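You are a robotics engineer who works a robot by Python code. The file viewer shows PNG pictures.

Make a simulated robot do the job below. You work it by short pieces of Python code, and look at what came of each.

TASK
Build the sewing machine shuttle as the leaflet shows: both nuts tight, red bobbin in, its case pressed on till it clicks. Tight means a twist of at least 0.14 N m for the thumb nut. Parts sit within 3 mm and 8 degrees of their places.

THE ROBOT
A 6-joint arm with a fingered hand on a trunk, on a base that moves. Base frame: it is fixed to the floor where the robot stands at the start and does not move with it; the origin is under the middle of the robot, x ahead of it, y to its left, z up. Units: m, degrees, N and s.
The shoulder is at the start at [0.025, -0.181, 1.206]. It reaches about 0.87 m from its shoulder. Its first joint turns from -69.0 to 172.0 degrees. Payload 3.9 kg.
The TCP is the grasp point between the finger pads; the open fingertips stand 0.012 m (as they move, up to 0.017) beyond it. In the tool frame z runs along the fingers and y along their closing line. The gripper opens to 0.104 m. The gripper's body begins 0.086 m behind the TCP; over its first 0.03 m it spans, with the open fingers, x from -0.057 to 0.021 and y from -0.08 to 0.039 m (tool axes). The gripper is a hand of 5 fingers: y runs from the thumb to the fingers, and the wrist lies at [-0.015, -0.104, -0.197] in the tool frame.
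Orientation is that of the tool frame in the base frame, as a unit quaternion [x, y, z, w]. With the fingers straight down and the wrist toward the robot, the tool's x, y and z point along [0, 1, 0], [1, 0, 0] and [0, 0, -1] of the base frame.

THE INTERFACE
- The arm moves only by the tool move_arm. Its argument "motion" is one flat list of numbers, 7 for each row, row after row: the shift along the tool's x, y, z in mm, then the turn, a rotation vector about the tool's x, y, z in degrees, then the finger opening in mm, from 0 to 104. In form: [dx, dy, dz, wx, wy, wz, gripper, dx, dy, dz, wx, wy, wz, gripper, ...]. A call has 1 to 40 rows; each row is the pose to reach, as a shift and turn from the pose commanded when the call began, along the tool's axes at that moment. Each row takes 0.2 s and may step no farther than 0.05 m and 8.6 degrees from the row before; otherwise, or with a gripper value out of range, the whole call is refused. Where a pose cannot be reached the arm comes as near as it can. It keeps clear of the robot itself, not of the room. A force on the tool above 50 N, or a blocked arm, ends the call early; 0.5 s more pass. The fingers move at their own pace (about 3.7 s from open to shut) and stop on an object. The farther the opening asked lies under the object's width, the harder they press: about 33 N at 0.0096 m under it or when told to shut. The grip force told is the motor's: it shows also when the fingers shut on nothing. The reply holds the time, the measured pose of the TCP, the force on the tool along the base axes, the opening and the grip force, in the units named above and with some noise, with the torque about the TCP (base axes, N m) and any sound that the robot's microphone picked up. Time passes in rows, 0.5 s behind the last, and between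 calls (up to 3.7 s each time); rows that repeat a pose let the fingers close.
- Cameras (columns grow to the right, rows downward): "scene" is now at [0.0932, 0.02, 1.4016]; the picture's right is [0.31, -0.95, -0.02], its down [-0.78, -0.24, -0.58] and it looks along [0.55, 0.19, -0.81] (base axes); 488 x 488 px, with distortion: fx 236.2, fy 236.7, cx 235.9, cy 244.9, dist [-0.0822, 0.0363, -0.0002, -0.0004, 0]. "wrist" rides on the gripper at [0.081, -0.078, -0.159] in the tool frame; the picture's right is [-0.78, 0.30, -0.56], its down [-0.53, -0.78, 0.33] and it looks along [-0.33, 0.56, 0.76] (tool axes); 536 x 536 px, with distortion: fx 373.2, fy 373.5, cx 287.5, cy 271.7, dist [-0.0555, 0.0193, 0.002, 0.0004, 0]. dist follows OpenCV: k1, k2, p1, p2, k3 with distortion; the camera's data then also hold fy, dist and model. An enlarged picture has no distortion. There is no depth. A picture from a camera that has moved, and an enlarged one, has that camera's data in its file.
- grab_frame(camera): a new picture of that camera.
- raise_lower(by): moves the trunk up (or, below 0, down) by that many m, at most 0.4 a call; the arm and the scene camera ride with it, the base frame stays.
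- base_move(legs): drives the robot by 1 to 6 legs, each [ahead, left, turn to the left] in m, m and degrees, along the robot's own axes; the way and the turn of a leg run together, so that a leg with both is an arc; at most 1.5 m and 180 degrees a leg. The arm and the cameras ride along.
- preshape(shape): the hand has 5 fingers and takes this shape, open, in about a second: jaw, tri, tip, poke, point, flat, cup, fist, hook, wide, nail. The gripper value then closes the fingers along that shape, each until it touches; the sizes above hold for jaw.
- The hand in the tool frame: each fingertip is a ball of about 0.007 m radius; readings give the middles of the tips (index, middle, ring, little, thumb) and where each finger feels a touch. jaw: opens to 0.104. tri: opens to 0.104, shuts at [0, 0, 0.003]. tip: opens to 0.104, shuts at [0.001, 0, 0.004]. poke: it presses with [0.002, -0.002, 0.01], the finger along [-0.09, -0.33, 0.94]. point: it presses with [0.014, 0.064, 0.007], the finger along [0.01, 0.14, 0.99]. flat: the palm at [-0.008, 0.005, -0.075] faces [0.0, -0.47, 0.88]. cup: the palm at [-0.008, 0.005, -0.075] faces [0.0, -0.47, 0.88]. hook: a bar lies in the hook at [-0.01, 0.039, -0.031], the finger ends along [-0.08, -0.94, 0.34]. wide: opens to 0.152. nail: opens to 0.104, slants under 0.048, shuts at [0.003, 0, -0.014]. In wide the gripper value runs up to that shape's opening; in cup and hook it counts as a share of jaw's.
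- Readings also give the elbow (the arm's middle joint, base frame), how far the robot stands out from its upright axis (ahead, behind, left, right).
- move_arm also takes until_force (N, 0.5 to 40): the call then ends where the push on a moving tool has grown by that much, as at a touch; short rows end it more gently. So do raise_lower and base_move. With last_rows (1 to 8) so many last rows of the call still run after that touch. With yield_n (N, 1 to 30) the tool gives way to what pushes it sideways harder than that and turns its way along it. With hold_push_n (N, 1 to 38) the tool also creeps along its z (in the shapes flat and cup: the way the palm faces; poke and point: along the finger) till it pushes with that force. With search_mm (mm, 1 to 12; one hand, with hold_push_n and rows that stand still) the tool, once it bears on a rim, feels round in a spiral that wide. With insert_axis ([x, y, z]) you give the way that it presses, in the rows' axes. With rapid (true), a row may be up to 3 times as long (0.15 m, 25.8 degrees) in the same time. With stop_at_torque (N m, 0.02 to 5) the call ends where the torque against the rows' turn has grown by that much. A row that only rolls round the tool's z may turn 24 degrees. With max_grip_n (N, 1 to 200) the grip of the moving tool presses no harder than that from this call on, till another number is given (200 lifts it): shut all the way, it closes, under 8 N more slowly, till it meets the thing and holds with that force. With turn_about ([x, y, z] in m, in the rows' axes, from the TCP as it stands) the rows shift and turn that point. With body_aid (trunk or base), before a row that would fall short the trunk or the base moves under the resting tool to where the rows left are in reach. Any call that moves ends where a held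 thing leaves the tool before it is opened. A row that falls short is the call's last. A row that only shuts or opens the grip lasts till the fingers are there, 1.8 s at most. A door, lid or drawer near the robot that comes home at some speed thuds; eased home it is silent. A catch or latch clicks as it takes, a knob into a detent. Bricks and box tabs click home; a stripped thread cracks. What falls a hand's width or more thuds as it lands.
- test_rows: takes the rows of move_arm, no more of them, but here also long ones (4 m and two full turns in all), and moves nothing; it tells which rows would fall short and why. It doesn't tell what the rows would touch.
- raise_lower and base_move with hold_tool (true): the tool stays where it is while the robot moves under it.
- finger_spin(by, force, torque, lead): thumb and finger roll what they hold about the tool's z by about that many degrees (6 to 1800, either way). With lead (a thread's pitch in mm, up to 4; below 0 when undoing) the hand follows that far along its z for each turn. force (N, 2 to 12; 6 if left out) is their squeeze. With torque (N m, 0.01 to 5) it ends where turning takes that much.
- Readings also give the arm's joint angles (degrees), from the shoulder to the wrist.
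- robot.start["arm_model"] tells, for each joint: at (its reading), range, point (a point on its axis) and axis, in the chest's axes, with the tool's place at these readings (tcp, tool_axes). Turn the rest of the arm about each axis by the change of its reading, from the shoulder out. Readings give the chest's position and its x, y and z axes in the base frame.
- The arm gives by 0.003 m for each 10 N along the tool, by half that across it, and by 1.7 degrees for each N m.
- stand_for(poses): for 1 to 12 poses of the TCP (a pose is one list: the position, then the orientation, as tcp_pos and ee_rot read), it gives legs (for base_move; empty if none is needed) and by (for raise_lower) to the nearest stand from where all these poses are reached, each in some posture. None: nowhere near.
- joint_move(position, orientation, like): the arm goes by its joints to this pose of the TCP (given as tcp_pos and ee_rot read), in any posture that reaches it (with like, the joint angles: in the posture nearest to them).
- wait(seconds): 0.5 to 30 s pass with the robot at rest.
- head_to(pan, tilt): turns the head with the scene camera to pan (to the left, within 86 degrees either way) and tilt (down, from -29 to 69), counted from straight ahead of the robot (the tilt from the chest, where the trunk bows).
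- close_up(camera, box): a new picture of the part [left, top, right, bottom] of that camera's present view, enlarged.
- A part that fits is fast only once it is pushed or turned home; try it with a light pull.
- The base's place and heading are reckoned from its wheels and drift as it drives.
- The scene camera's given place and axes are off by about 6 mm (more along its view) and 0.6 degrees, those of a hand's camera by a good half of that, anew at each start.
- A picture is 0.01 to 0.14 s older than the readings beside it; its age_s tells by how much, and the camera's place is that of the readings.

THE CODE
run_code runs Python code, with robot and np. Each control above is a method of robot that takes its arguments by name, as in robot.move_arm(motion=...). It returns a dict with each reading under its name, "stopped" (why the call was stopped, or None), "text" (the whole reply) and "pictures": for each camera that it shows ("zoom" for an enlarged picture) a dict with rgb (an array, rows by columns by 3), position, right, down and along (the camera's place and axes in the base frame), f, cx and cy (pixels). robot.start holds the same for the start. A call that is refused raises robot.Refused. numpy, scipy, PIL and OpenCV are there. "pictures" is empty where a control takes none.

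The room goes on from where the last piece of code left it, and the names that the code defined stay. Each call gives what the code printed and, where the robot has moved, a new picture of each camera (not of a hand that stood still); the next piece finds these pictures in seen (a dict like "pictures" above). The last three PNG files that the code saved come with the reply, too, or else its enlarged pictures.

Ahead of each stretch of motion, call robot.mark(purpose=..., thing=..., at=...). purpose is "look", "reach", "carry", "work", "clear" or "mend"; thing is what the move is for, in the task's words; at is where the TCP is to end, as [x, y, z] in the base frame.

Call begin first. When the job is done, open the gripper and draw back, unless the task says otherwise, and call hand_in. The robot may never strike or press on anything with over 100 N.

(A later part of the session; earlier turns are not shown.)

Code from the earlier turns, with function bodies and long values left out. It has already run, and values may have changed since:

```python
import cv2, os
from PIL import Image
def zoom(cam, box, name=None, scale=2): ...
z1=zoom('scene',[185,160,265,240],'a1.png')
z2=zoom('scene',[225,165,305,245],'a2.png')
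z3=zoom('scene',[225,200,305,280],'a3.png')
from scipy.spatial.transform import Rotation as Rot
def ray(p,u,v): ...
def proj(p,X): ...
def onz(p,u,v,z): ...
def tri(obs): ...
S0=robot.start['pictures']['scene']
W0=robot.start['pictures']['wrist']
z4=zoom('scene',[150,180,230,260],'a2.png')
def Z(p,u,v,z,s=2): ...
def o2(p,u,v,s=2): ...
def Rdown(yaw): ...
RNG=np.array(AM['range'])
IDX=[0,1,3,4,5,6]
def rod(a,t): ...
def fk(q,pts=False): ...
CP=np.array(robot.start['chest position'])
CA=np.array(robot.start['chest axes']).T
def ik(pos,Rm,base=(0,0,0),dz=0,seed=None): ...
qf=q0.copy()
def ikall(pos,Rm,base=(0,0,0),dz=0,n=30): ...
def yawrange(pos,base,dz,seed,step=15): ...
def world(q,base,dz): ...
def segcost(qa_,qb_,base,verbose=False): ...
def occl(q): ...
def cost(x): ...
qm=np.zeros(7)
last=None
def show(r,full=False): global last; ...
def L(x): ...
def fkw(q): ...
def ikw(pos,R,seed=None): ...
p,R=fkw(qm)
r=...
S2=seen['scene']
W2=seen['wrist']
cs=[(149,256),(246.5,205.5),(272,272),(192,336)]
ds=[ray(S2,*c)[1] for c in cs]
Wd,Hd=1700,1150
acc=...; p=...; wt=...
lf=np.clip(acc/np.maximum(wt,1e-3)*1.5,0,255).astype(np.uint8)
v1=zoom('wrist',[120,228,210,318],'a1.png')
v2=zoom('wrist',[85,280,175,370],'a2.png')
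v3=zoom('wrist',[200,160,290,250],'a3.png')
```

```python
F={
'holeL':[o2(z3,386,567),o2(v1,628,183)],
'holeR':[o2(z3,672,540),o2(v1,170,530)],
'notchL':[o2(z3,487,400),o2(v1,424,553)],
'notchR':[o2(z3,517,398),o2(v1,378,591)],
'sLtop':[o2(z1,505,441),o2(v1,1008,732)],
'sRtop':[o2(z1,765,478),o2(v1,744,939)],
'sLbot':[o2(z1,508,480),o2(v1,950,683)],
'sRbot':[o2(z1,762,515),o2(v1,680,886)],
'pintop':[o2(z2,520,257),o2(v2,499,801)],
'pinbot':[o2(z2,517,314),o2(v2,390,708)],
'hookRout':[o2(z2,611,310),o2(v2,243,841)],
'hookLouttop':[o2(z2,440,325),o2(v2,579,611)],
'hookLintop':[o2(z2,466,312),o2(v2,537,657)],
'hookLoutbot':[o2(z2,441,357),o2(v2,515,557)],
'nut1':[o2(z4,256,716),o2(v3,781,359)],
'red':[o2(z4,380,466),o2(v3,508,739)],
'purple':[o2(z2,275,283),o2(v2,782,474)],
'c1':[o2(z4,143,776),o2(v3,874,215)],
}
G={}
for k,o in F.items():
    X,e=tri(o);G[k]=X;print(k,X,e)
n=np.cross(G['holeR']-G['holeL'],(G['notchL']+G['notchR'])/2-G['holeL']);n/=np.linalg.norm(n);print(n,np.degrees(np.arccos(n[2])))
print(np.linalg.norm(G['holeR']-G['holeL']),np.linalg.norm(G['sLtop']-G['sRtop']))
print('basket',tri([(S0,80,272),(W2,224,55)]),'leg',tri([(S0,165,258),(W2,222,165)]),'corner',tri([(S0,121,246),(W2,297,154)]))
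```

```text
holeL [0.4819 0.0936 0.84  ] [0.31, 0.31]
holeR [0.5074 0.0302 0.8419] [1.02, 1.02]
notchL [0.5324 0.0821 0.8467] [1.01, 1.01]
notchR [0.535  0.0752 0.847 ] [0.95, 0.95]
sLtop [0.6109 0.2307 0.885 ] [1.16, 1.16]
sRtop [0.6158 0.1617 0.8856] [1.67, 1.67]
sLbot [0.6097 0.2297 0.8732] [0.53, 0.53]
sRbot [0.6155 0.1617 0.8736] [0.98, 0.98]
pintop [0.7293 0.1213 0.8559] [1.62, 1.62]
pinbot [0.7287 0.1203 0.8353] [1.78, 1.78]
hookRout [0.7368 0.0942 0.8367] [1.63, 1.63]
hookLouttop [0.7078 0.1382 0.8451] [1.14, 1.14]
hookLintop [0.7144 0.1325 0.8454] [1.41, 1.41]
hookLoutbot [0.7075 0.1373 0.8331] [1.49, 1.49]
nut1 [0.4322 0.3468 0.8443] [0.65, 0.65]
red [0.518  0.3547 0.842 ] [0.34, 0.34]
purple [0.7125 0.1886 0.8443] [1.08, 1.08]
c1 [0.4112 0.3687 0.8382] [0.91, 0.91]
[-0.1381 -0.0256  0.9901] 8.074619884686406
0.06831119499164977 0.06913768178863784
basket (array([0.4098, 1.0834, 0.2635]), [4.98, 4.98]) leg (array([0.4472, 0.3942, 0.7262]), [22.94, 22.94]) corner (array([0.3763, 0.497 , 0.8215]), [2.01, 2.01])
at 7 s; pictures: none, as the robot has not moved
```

```python
CP=np.array(last['chest position']);CA=np.array(last['chest axes']).T
est=dict(race=[0.625,0.197,0.885],hook=[0.729,0.121,0.855],ring=[0.506,0.066,0.845],nut1=[0.432,0.347,0.845],nut2=[0.73,0.376,0.845],red=[0.518,0.355,0.845],case=[0.633,0.328,0.86])
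need=dict(race=[-80,-40,5,50,90],hook=[-20,10,40],ring=[0,45,100],nut1=[-40,5,50],nut2=[-40,5,50],red=[5,30],case=[-75,15])
for base in [(0.085,0.48,7),(0.085,0.43,10)]:
  print(base)
  for k in need:
    for yaw in need[k]:
        q,e=ik(est[k],Rdown(yaw).as_matrix(),base,0,np.array([20,15,0,95,20,-80,0.]))
        q2,e2=ik(np.array(est[k])+[0,0,.07],Rdown(yaw).as_matrix(),base,0,q)
        print('  ',k,yaw,q.round(0),round(e),q2.round(0),round(e2))
```

```text
(0.085, 0.48, 7)
   race -80 [ 27.   2.   0.  73. -36. -95.  82.] 0 [  30.    2.    0.   81.  -37. -104.   75.] 0
   race -40 [ 16.   7.   0.  90. -20. -80.  46.] 0 [ 20.   8.   0.  98. -18. -91.  41.] 0
   race 5 [ 11.  21.   0.  98.  19. -71.   5.] 0 [ 15.  24.   0. 106.  22. -82.   8.] 0
   race 50 [ 20.  30.   0.  86.  55. -79. -44.] 0 [ 22.  34.   0.  94.  59. -86. -36.] 0
   race 90 [  38.   26.    0.   61.   58. -102.  -88.] 0 [  39.   29.    0.   72.   64. -109.  -78.] 0
   hook -20 [ 34.  18.   0.  56.   2. -56.  21.] 0 [ 34.  20.   0.  68.   4. -68.  20.] 0
   hook 10 [ 37.  24.   0.  53.  31. -57. -20.] 0 [ 36.  26.   0.  66.  30. -68. -14.] 0
   hook 40 [ 57.  26.   0.  19.  49. -62. -70.] 5 [ 49.  29.   0.  45.  48. -75. -55.] 0
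   ring 0 [-23.  54.   0. 105.  32. -42.  29.] 0 [-38.  80.   0. 112.  27. -33.  61.] 12
   ring 45 [-12.  61.   0.  93.  87. -50. -48.] 0 [-28.  87.   0. 101. 110. -32. -46.] 0
   ring 100 [  20.   44.    0.   66.   76. -103. -105.] 0 [  17.   52.    0.   78.   87. -105.  -95.] 0
   nut1 -40 [-13. -23.   0. 114. -41. -71.  39.] 29 [ -7. -23.   0. 125. -38. -87.  30.] 43
   nut1 5 [-19. -18.   0. 125. -12. -68.  -9.] 0 [-13. -23.   0. 135. -16. -82. -14.] 1
   nut1 50 [-14.   6.   0. 126.  29. -82. -37.] 0 [-10.   8.   0. 136.  30. -93. -29.] 0
   nut2 -40 [ 40. -12.   0.  41. -43. -63.  66.] 0 [ 41. -13.   0.  55. -41. -74.  57.] 0
   nut2 5 [ 34.  -6.   0.  60.  -8. -56.   6.] 0 [ 35.  -6.   0.  71.  -8. -69.   4.] 0
   nut2 50 [ 44.   3.   0.  48.  30. -67. -50.] 0 [ 43.   3.   0.  62.  28. -78. -44.] 0
   red 5 [ -4. -13.   0. 111. -12. -70.  -3.] 0 [  1. -16.   0. 121. -14. -83.  -6.] 0
   red 30 [ -2.  -2.   0. 113.  12. -77. -23.] 0 [  2.  -3.   0. 122.  11. -90. -20.] 0
   case -75 [ 29. -13.   0.  62. -49. -90.  88.] 0 [ 31. -15.   0.  72. -50. -99.  79.] 0
   case 15 [ 16.   1.   0.  93.   6. -71.  -8.] 0 [ 19.   1.   0. 101.   6. -83.  -7.] 0
(0.085, 0.43, 10)
   race -80 [ 26.  -2.   0.  74. -39. -98.  84.] 0 [  30.   -2.    0.   82.  -40. -107.   77.] 0
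   race -40 [ 15.   3.   0.  92. -25. -82.  48.] 0 [ 20.   3.   0. 100. -24. -93.  43.] 0
   race 5 [ 10.  17.   0. 101.  12. -73.   8.] 0 [ 14.  19.   0. 109.  15. -85.  11.] 0
   race 50 [ 16.  28.   0.  93.  51. -79. -37.] 0 [ 18.  33.   0. 101.  55. -85. -29.] 0
   race 90 [  32.   26.    0.   71.   60. -100.  -80.] 0 [  33.   29.    0.   81.   65. -107.  -70.] 0
   hook -20 [ 29.  16.   0.  64.  -2. -60.  27.] 0 [ 31.  18.   0.  74.   1. -72.  25.] 0
   hook 10 [ 30.  23.   0.  64.  26. -59. -11.] 0 [ 31.  25.   0.  75.  27. -70.  -7.] 0
   hook 40 [ 42.  26.   0.  46.  48. -67. -54.] 0 [ 40.  29.   0.  61.  48. -76. -44.] 0
   ring 0 [-27.  50.   0. 111.  23. -45.  38.] 0 [-40.  77.   0. 119.  18. -41.  69.] 13
   ring 45 [-22.  64.   0. 102.  81. -41. -35.] 0 [-45. 110.   0. 100. 163. -15. -79.] 10
   ring 100 [  9.  47.   0.  79.  83. -96. -95.] 0 [  7.  57.   0.  89.  94. -96. -87.] 0
   nut1 -40 [-11. -23.   0. 112. -38. -75.  41.] 54 [ -4. -23.   0. 123. -36. -92.  33.] 67
   nut1 5 [-18. -23.   0. 123. -14. -67.  -9.] 14 [-13. -23.   0. 134. -13. -83. -11.] 26
   nut1 50 [-14.  -6.   0. 126.  19. -84. -40.] 0 [ -9.  -8.   0. 136.  17. -98. -36.] 0
   nut2 -40 [ 42. -13.   0.  38. -45. -65.  72.] 0 [ 41. -15.   0.  52. -43. -75.  62.] 0
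   nut2 5 [ 33.  -8.   0.  59. -13. -56.  11.] 0 [ 35.  -9.   0.  70. -13. -69.   8.] 0
   nut2 50 [ 42.   1.   0.  52.  26. -66. -45.] 0 [ 42.   1.   0.  65.  24. -78. -39.] 0
   red 5 [ -4. -20.   0. 110. -19. -67.  -2.] 0 [  1. -23.   0. 119. -21. -80.  -7.] 4
   red 30 [ -2. -10.   0. 113.   4. -76. -23.] 0 [  2. -13.   0. 122.   1. -89. -23.] 0
   case -75 [ 30. -16.   0.  60. -51. -92.  92.] 0 [  32.  -17.    0.   69.  -53. -100.   84.] 0
   case 15 [ 15.  -4.   0.  93.  -1. -71.  -5.] 0 [ 19.  -5.   0. 102.  -1. -83.  -5.] 0
at 7 s; pictures: none, as the robot has not moved
```

```python
def smin(q):
    p,R=fk(q);J=[]
    for i in IDX:
        qq=q.copy();qq[i]+=.1;p2,R2=fk(qq)
        J.append(np.r_[(p2-p),0.2*Rot.from_matrix(R2@R.T).as_rotvec()]/np.radians(.1))
    return np.linalg.svd(np.array(J),compute_uv=False)[-1]
need=dict(race=[-30,5,50,85],hook=[10,30],ring=[20,55,100],nut1=[50],nut2=[50],red=[15],case=[-75,15])
res=[]
for bx in [0.05,0.075]:
  for by in [0.42,0.46,0.5]:
    for h in [-4,0,4]:
        base=(bx,by,h);worst=[]
        for k in need:
            for yaw in need[k]:
              for dzz in [0,.08]:
                q,e=ik(np.array(est[k])+[0,0,dzz],Rdown(yaw).as_matrix(),base,0,np.array([20,15,0,95,20,-80,0.]))
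                m=np.minimum(q-RNG[:,0],RNG[:,1]-q)[IDX].min()
                worst.append((round(min(m,smin(q)*300)-e,1),k,yaw,dzz))
        worst.sort();print(base,worst[:4])
```

```text
(0.05, 0.42, -4) [(np.float64(-35.6), 'case', -75, 0.08), (np.float64(-35.2), 'red', 15, 0.08), (np.float64(-31.4), 'nut2', 50, 0), (np.float64(-25.1), 'hook', 30, 0)]
(0.05, 0.42, 0) [(np.float64(-22.2), 'nut2', 50, 0), (np.float64(-21.3), 'red', 15, 0.08), (np.float64(-16.4), 'hook', 30, 0), (np.float64(-11.9), 'case', -75, 0.08)]
(0.05, 0.42, 4) [(np.float64(-13.2), 'nut2', 50, 0), (np.float64(-8.0), 'hook', 30, 0), (np.float64(-7.5), 'red', 15, 0.08), (np.float64(1.7), 'case', -75, 0.08)]
(0.05, 0.46, -4) [(np.float64(-33.6), 'hook', 30, 0), (np.float64(-29.5), 'nut2', 50, 0), (np.float64(-17.0), 'hook', 10, 0), (np.float64(-14.1), 'hook', 30, 0.08)]
(0.05, 0.46, 0) [(np.float64(-25.0), 'hook', 30, 0), (np.float64(-20.4), 'nut2', 50, 0), (np.float64(-8.0), 'hook', 10, 0), (np.float64(-5.7), 'hook', 30, 0.08)]
(0.05, 0.46, 4) [(np.float64(-16.8), 'hook', 30, 0), (np.float64(-11.5), 'nut2', 50, 0), (np.float64(1.6), 'ring', 100, 0.08), (np.float64(3.2), 'hook', 10, 0)]
(0.05, 0.5, -4) [(np.float64(-43.6), 'hook', 30, 0), (np.float64(-29.4), 'nut2', 50, 0), (np.float64(-26.4), 'hook', 10, 0), (np.float64(-24.2), 'hook', 30, 0.08)]
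(0.05, 0.5, 0) [(np.float64(-35.2), 'hook', 30, 0), (np.float64(-20.5), 'nut2', 50, 0), (np.float64(-17.5), 'hook', 10, 0), (np.float64(-15.9), 'hook', 30, 0.08)]
(0.05, 0.5, 4) [(np.float64(-27.1), 'hook', 30, 0), (np.float64(-11.6), 'nut2', 50, 0), (np.float64(-9.1), 'hook', 10, 0), (np.float64(-8.1), 'hook', 30, 0.08)]
(0.075, 0.42, -4) [(np.float64(-47.2), 'case', -75, 0.08), (np.float64(-41.1), 'red', 15, 0.08), (np.float64(-29.8), 'case', -75, 0), (np.float64(-27.3), 'red', 15, 0)]
(0.075, 0.42, 0) [(np.float64(-28.0), 'red', 15, 0.08), (np.float64(-24.1), 'case', -75, 0.08), (np.float64(-14.3), 'red', 15, 0), (np.float64(-6.8), 'case', -75, 0)]
(0.075, 0.42, 4) [(np.float64(-15.2), 'red', 15, 0.08), (np.float64(-1.5), 'red', 15, 0), (np.float64(-1.0), 'case', -75, 0.08), (np.float64(2.1), 'case', -75, 0)]
(0.075, 0.46, -4) [(np.float64(-21.3), 'case', -75, 0.08), (np.float64(-17.1), 'hook', 30, 0), (np.float64(-16.2), 'red', 15, 0.08), (np.float64(-12.2), 'ring', 100, 0.08)]
(0.075, 0.46, 0) [(np.float64(-8.7), 'hook', 30, 0), (np.float64(-3.3), 'red', 15, 0.08), (np.float64(-3.2), 'nut2', 50, 0), (np.float64(-1.8), 'ring', 100, 0.08)]
(0.075, 0.46, 4) [(np.float64(-0.8), 'hook', 30, 0), (np.float64(3.6), 'red', 15, 0.08), (np.float64(3.8), 'case', -75, 0.08), (np.float64(4.2), 'ring', 100, 0.08)]
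(0.075, 0.5, -4) [(np.float64(-27.4), 'hook', 30, 0), (np.float64(-12.8), 'ring', 100, 0.08), (np.float64(-12.2), 'nut2', 50, 0), (np.float64(-9.3), 'hook', 10, 0)]
(0.075, 0.5, 0) [(np.float64(-19.2), 'hook', 30, 0), (np.float64(-4.5), 'ring', 100, 0.08), (np.float64(-3.4), 'nut2', 50, 0), (np.float64(-0.7), 'hook', 10, 0)]
(0.075, 0.5, 4) [(np.float64(-11.4), 'hook', 30, 0), (np.float64(2.3), 'ring', 100, 0.08), (np.float64(5.6), 'ring', 20, 0.08), (np.float64(6.8), 'race', 85, 0.08)]
at 7 s; pictures: none, as the robot has not moved
```

```python
robot.mark(purpose='reach',thing='shuttle hook',at=[0.70,0.13,0.97])
r=robot.base_move(legs=[[0.1,0.455,4.0]]);show(r,True)
r=robot.head_to(pan=-33,tilt=52);show(r,True)
```

```text
t: 10.8
tcp_pos: [0.4016, 0.3348, 1.01]
ee_rot: [-0.3, 0.722, 0.05, 0.621]
wrist_force: [-0.1, -0.7, 0.5]
torque: [0.02, 0.01, 0.01]
grip_width: 0.1038
gripper_force: 0.0
shape: jaw
fingertips: [[0.0065, 0.0582, 0.0028], [-0.0109, 0.0592, 0.0036], [-0.0277, 0.0584, 0.0003], [-0.0431, 0.0566, -0.0186], [0.0006, -0.0593, 0.0013]]
joint angles: [-38.0, 54.3, 0.0, 125.2, -66.5, 31.8, 0.9]
elbow: [0.0273, 0.009, 1.1393]
trunk travel left (down, up): [-0.411, 0.046]
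robot x, y, heading: [0.0869, 0.4644, 3.5]
stands out: [0.346, 0.296, 0.284, 0.533]
chest position: [0.0555, 0.4584, 1.3089]
chest axes: [[0.9979, 0.0644, -0.0057], [-0.0644, 0.9979, 0.0027], [0.0059, -0.0024, 1.0]]
head pan, tilt: [-40.0, 37.9]
t: 11.9
tcp_pos: [0.4032, 0.3343, 1.009]
ee_rot: [-0.3, 0.722, 0.052, 0.621]
wrist_force: [-0.3, 1.1, -0.4]
torque: [0.0, 0.0, 0.02]
grip_width: 0.1038
gripper_force: 0.1
shape: jaw
fingertips: [[0.0065, 0.0582, 0.0028], [-0.0109, 0.0592, 0.0036], [-0.0277, 0.0584, 0.0003], [-0.0431, 0.0566, -0.0186], [0.0006, -0.0593, 0.0013]]
joint angles: [-38.1, 54.3, 0.0, 125.1, -66.4, 31.8, 0.8]
elbow: [0.0273, 0.009, 1.1393]
trunk travel left (down, up): [-0.411, 0.046]
robot x, y, heading: [0.0869, 0.4643, 3.5]
stands out: [0.346, 0.296, 0.284, 0.534]
chest position: [0.0557, 0.4569, 1.3087]
chest axes: [[0.9979, 0.0645, -0.0057], [-0.0644, 0.9979, 0.0033], [0.0059, -0.0029, 1.0]]
head pan, tilt: [-33.0, 52.0]
at 12 s; pictures: scene, wrist
```

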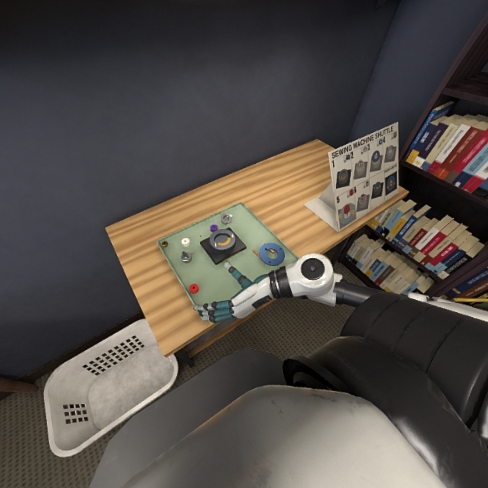

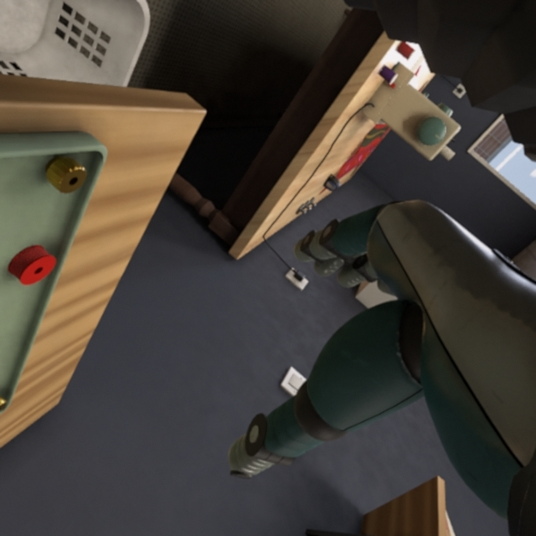

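```python
_zoom0=zoom
def zoom(cam, box, name=None, scale=2):
    p=_zoom0(cam,box,name,scale)
    p['cam']=cam;p['tcp']=np.array(last['tcp_pos']);p['rot']=np.array(last['ee_rot']);p['t']=last['t'];p['tips']=np.array(last['fingertips'])
    return p
def zat(cam,X,name=None,size=None):
    f=robot.grab_frame(camera=cam)['pictures'][cam]
    n=f['rgb'].shape[0]
    size=size or n/6
    u,v=proj(f,X);u=np.clip(u,size/2,n-size/2);v=np.clip(v,size/2,n-size/2)
    return zoom(cam,[u-size/2,v-size/2,u+size/2,v+size/2],name)
S3=seen['scene'];W3=seen['wrist']
s3a=zat('scene',[0.66,0.17,0.86],'s3a.png')
s3b=zat('scene',[0.62,0.34,0.84],'s3b.png')
s3c=zat('scene',[0.55,0.11,0.85],'s3c.png')
w3a=zoom('wrist',[25,125,115,215],'w3a.png')
w3b=zoom('wrist',[0,220,90,310],'w3b.png')
```

```text
at 12 s; pictures: s3c.png, w3a.png, w3b.png
```

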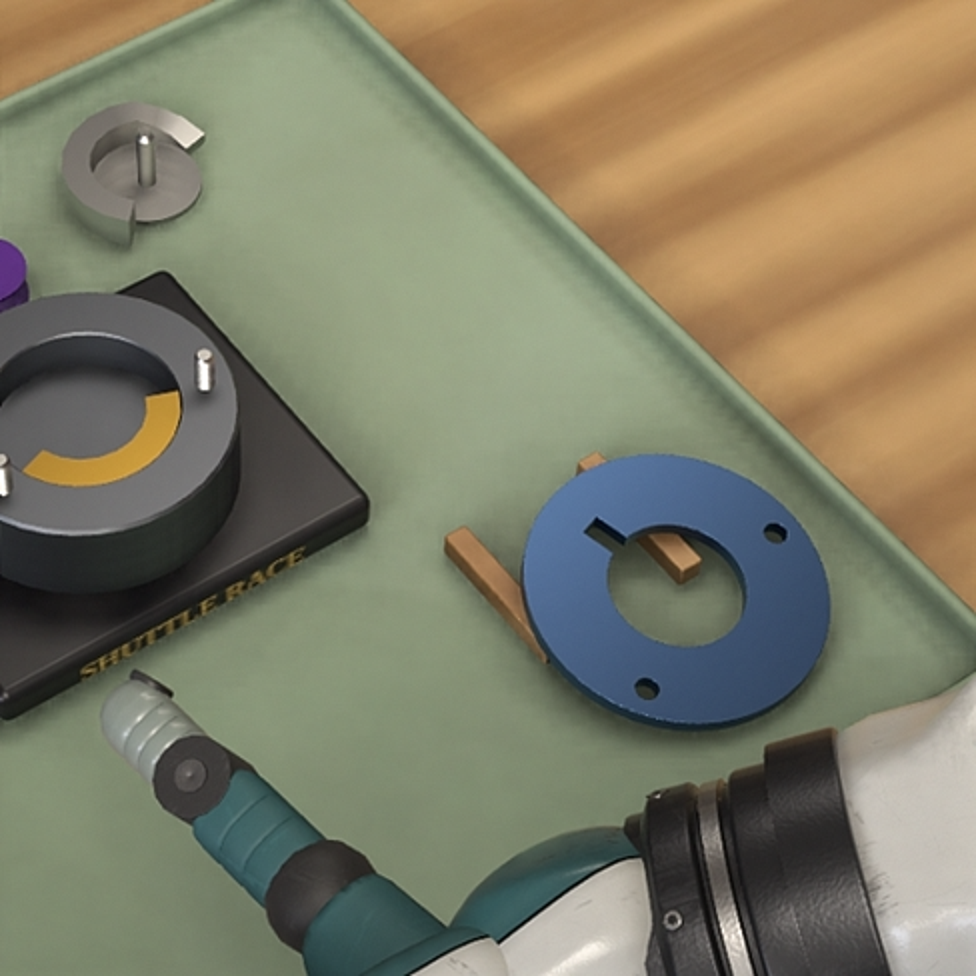

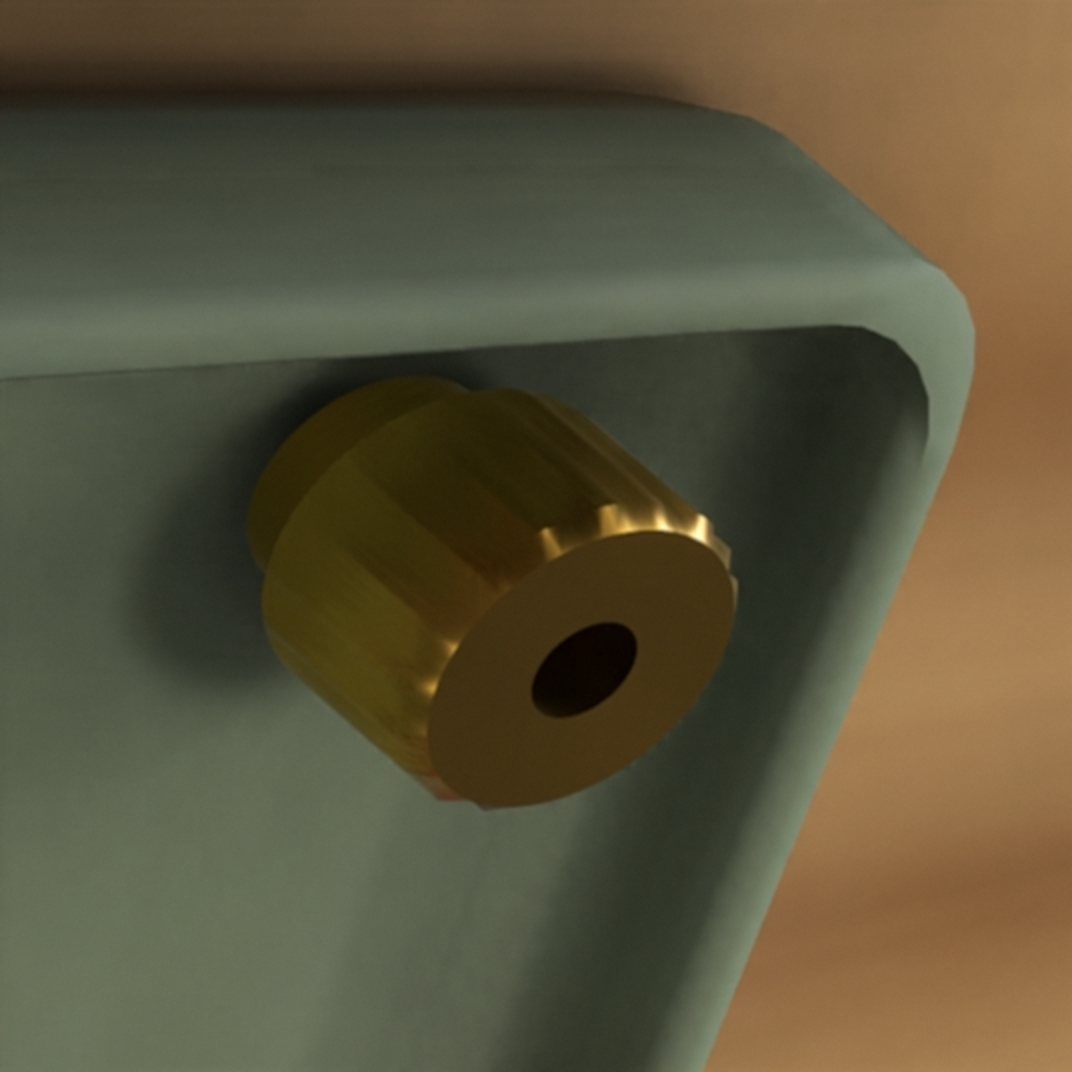

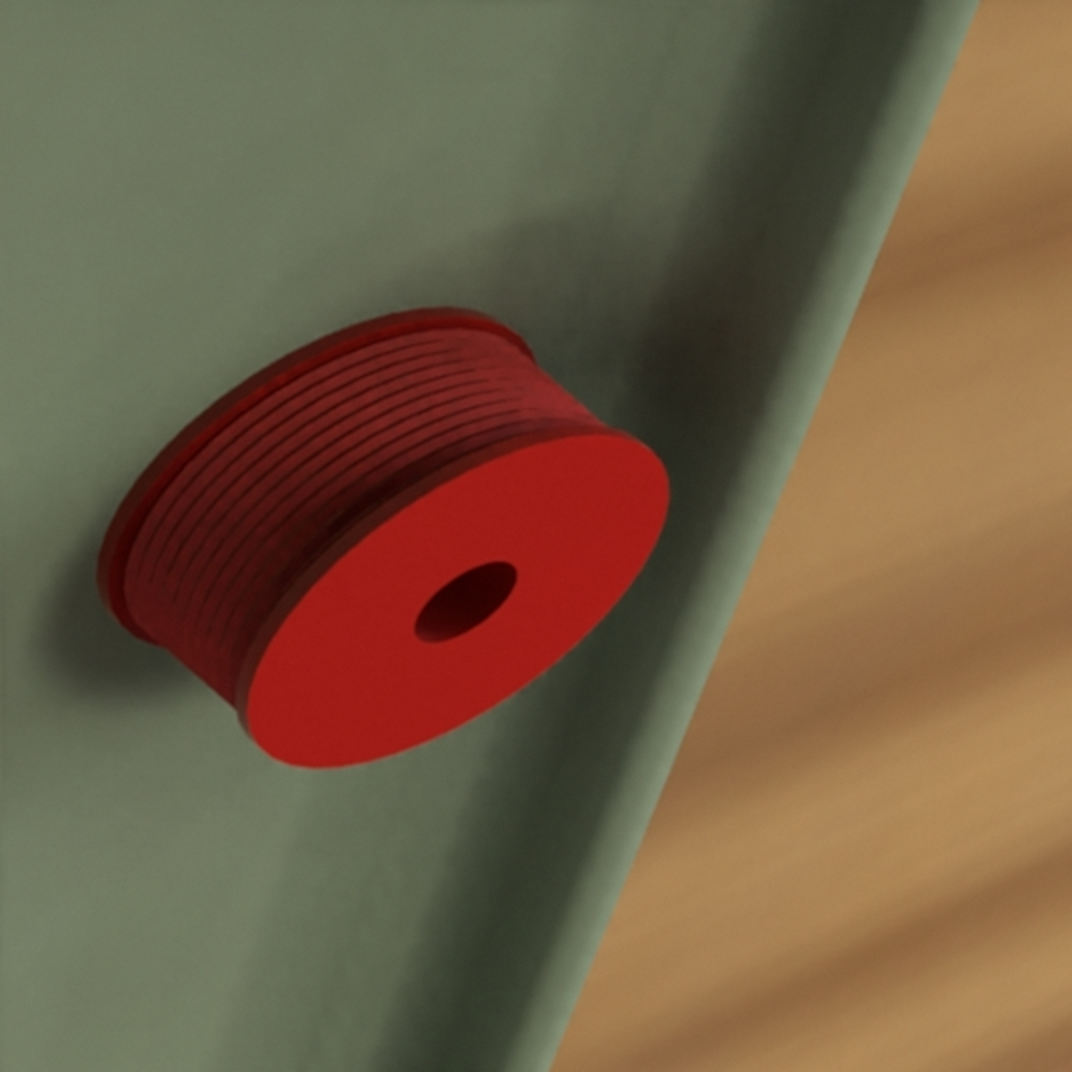

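View /workdir/runs/start0/s3a.png

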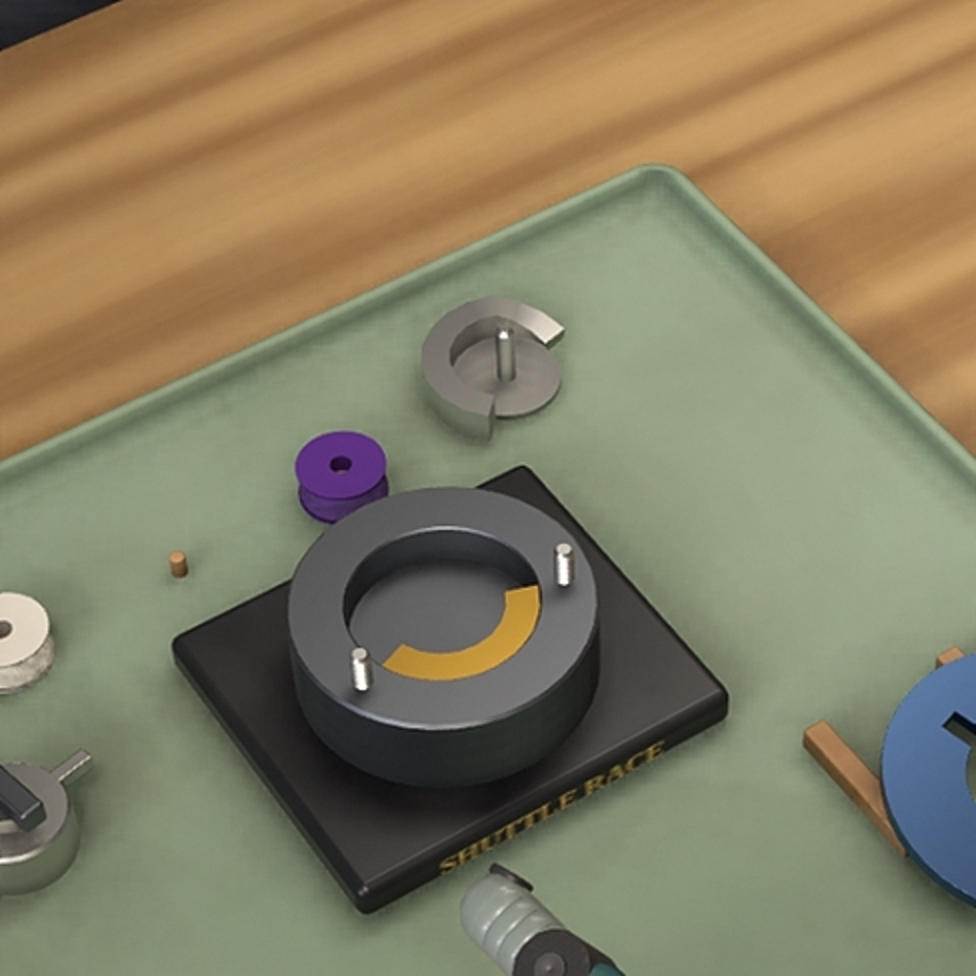

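View /workdir/runs/start0/s3b.png

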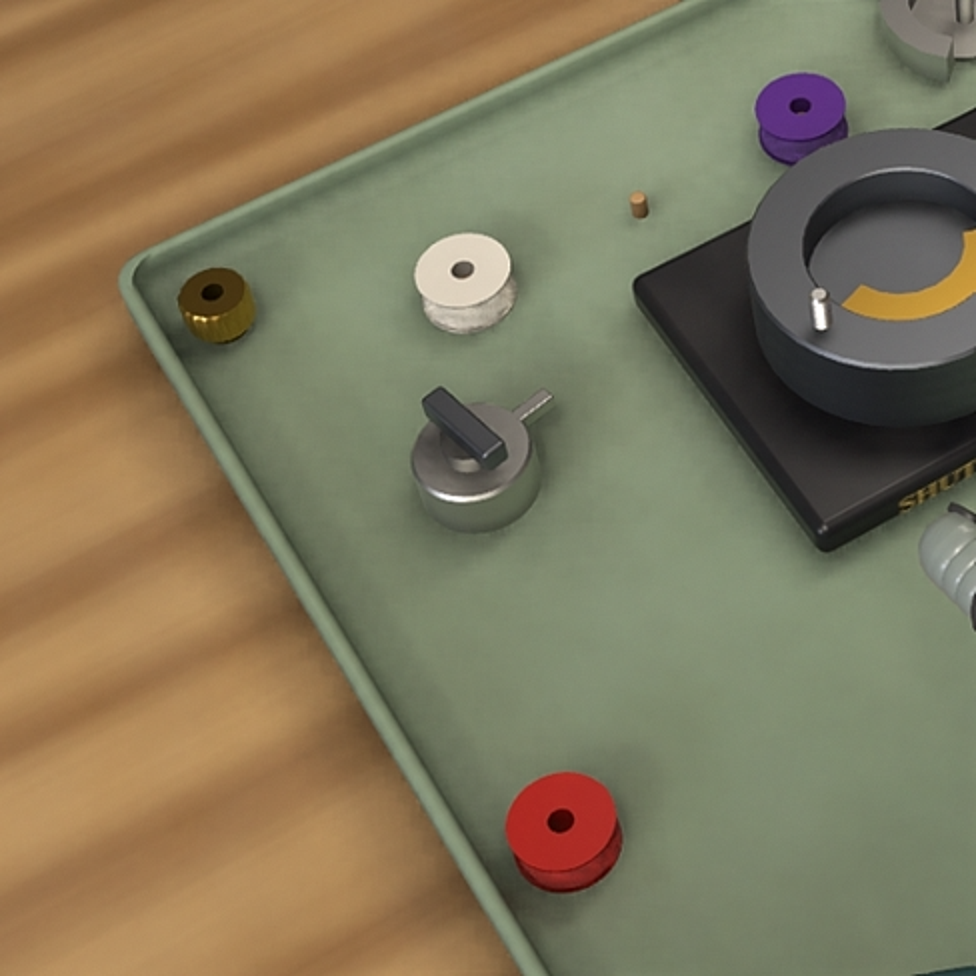

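```python
CP=np.array(last['chest position']);CA=np.array(last['chest axes']).T
print('red',tri([o2(s3b,561,821),o2(w3b,466,601)]))
print('pin',Z(s3a,504,332,0.8559),'sL',Z(s3a,359,654,0.885),'sR',Z(s3a,564,550,.885))
# nominal wrist camera in tool frame
R0=Rot.from_quat(robot.start['ee_rot']).as_matrix()
WC_p=np.array([0.081,-0.078,-0.159]);WC_R=R0.T@np.array([W0['right'],W0['down'],W0['along']]).T
def wcam(pos,R):
    M=R.as_matrix();C=M@WC_R
    d=dict(W0);d.update(position=np.array(pos)+M@WC_p,right=C[:,0],down=C[:,1],along=C[:,2]);return d
DZ=0
for tgt,yaw in [((0.60,0.21,0.99),25),((0.62,0.18,0.99),33),((0.60,0.18,1.0),20),((0.62,0.17,0.98),20)]:
    c=wcam(tgt,Rdown(yaw))
    print(tgt,yaw,{k:proj(c,est[k]).round(0).tolist() for k in ['race','hook','ring','case']})
tgt=(0.60,0.18,0.99);q,e=ikw(tgt,Rdown(25),qf);print(q,e)
segcost(np.array(last['joint angles']),q,(0,0,0),True)
```

```text
red (array([0.5111, 0.3643, 0.8458]), [2.98, 2.98])
pin [0.7212 0.1324 0.8559] sL [0.604  0.2402 0.885 ] sR [0.6093 0.1715 0.885 ]
(0.6, 0.21, 0.99) 25 {'race': [238.0, 361.0], 'hook': [337.0, 360.0], 'ring': [207.0, 626.0], 'case': [137.0, 231.0]}
(0.62, 0.18, 0.99) 33 {'race': [199.0, 344.0], 'hook': [313.0, 366.0], 'ring': [122.0, 630.0], 'case': [119.0, 205.0]}
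(0.6, 0.18, 1.0) 20 {'race': [207.0, 331.0], 'hook': [310.0, 327.0], 'ring': [194.0, 583.0], 'case': [98.0, 211.0]}
(0.62, 0.17, 0.98) 20 {'race': [190.0, 333.0], 'hook': [306.0, 328.0], 'ring': [173.0, 615.0], 'case': [70.0, 200.0]}
[ 17.9534  29.1442   0.     109.2461  40.1652 -87.5753  -8.381 ] 4.0139427074722785e-13
   [0.489  0.2865 1.0631] [ 0.9826  0.1564 -0.0997] 0.062 0.415 0.365 0.994
   [0.5525 0.2166 1.097 ] [ 0.9844 -0.1502 -0.0914] 0.102 0.36 0.397 1.007
   [0.5922 0.1459 1.1045] [ 0.8953 -0.3954 -0.2048] 0.12 0.294 0.427 1.022
   [0.6134 0.0929 1.0863] [ 0.7499 -0.5217 -0.4067] 0.131 0.251 0.454 1.039
   [0.6223 0.0705 1.0519] [ 0.5774 -0.5087 -0.6386] 0.128 0.244 0.478 1.02
   [0.6229 0.0827 1.0158] [ 0.3933 -0.3778 -0.8382] 0.103 0.266 0.5 0.988
   [0.6159 0.1236 0.9922] [ 0.2006 -0.1845 -0.9621] 0.059 0.31 0.518 0.973
   [0.5999 0.1801 0.99  ] [-0. -0. -1.] 0.0 0.358 0.53 0.98
at 12 s; pictures: none, as the robot has not moved
```

```python
tgt=(0.635,0.15,0.98);R=Rdown(25);c=wcam(tgt,R);print({k:proj(c,est[k]).round(0).tolist() for k in ['race','hook','ring','case']})
q,e=ikw(tgt,R,qf)
robot.mark(purpose='reach',thing='shuttle hook',at=[0.722,0.13,0.855])
r=robot.joint_move(position=L(tgt),orientation=L(R.as_quat()),like=L(q));show(r)
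r=robot.preshape(shape='tip');show(r,True)
```

```text
{'race': [159.0, 321.0], 'hook': [288.0, 331.0], 'ring': [112.0, 622.0], 'case': [53.0, 179.0]}
t: 16.6
tcp_pos: [0.6353, 0.151, 0.9796]
ee_rot: [0.537, 0.843, -0.002, 0.0]
wrist_force: [-1.0, 0.1, 0.7]
torque: [-0.02, 0.01, -0.01]
grip_width: 0.1039
gripper_force: 0.1
fingertips: [[0.0065, 0.0582, 0.0028], [-0.0109, 0.0592, 0.0036], [-0.0277, 0.0584, 0.0003], [-0.0431, 0.0566, -0.0186], [0.0006, -0.0593, 0.0013]]
joint angles: [23.4, 29.5, 0.0, 98.9, 41.2, -85.0, -14.1]
stopped: None
t: 17.6
tcp_pos: [0.6351, 0.1511, 0.9794]
ee_rot: [0.537, 0.843, -0.002, 0.0]
wrist_force: [0.0, 0.2, 0.3]
torque: [-0.06, -0.03, 0.02]
grip_width: 0.0974
gripper_force: 0.0
shape: tip
fingertips: [[0.0, 0.0575, 0.0022], [-0.0091, -0.0042, -0.0452], [-0.0249, -0.0071, -0.053], [-0.0365, -0.0085, -0.0561], [0.0006, -0.0593, 0.0013]]
joint angles: [23.4, 29.5, 0.0, 99.0, 41.2, -85.0, -14.1]
elbow: [0.2577, 0.1292, 1.0586]
trunk travel left (down, up): [-0.411, 0.046]
robot x, y, heading: [0.0869, 0.4644, 3.5]
stands out: [0.594, 0.296, 0.284, 0.442]
chest position: [0.0583, 0.4575, 1.3084]
chest axes: [[0.9979, 0.0645, -0.0074], [-0.0644, 0.9979, 0.0032], [0.0076, -0.0027, 1.0]]
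head pan, tilt: [-33.0, 52.0]
at 18 s; pictures: scene, wrist
```

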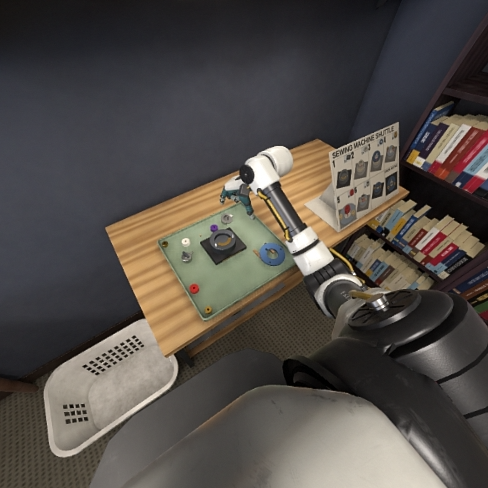

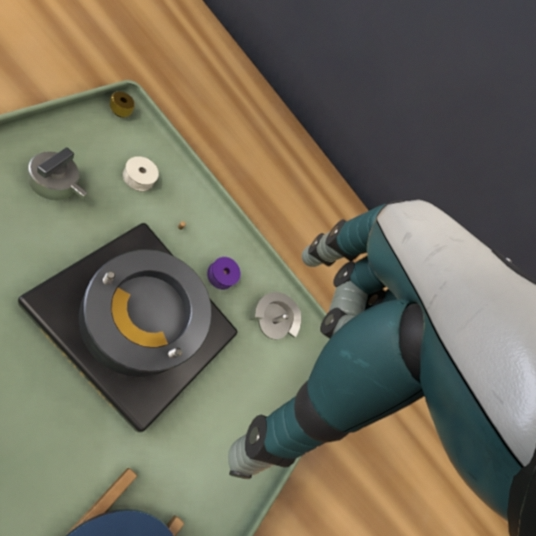

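```python
S4=seen['scene'];W4=seen['wrist']
w4c=zoom('wrist',[20,75,170,225],'w4c.png')
w4d=zoom('wrist',[200,410,290,500],'w4d.png')
w4e=zoom('wrist',[160,210,250,300],'w4e.png')
s4a=zat('scene',[0.66,0.17,0.86],'s4a.png')
s4b=zat('scene',[0.52,0.34,0.84],'s4b.png')
w4a=zoom('wrist',[75,240,215,380],'w4a.png')
w4b=zoom('wrist',[235,250,325,340],'w4b.png')
s4h=zat('scene',last['tcp_pos'],'s4h.png')
```

```text
at 24 s; pictures: w4a.png, w4b.png, s4h.png
```

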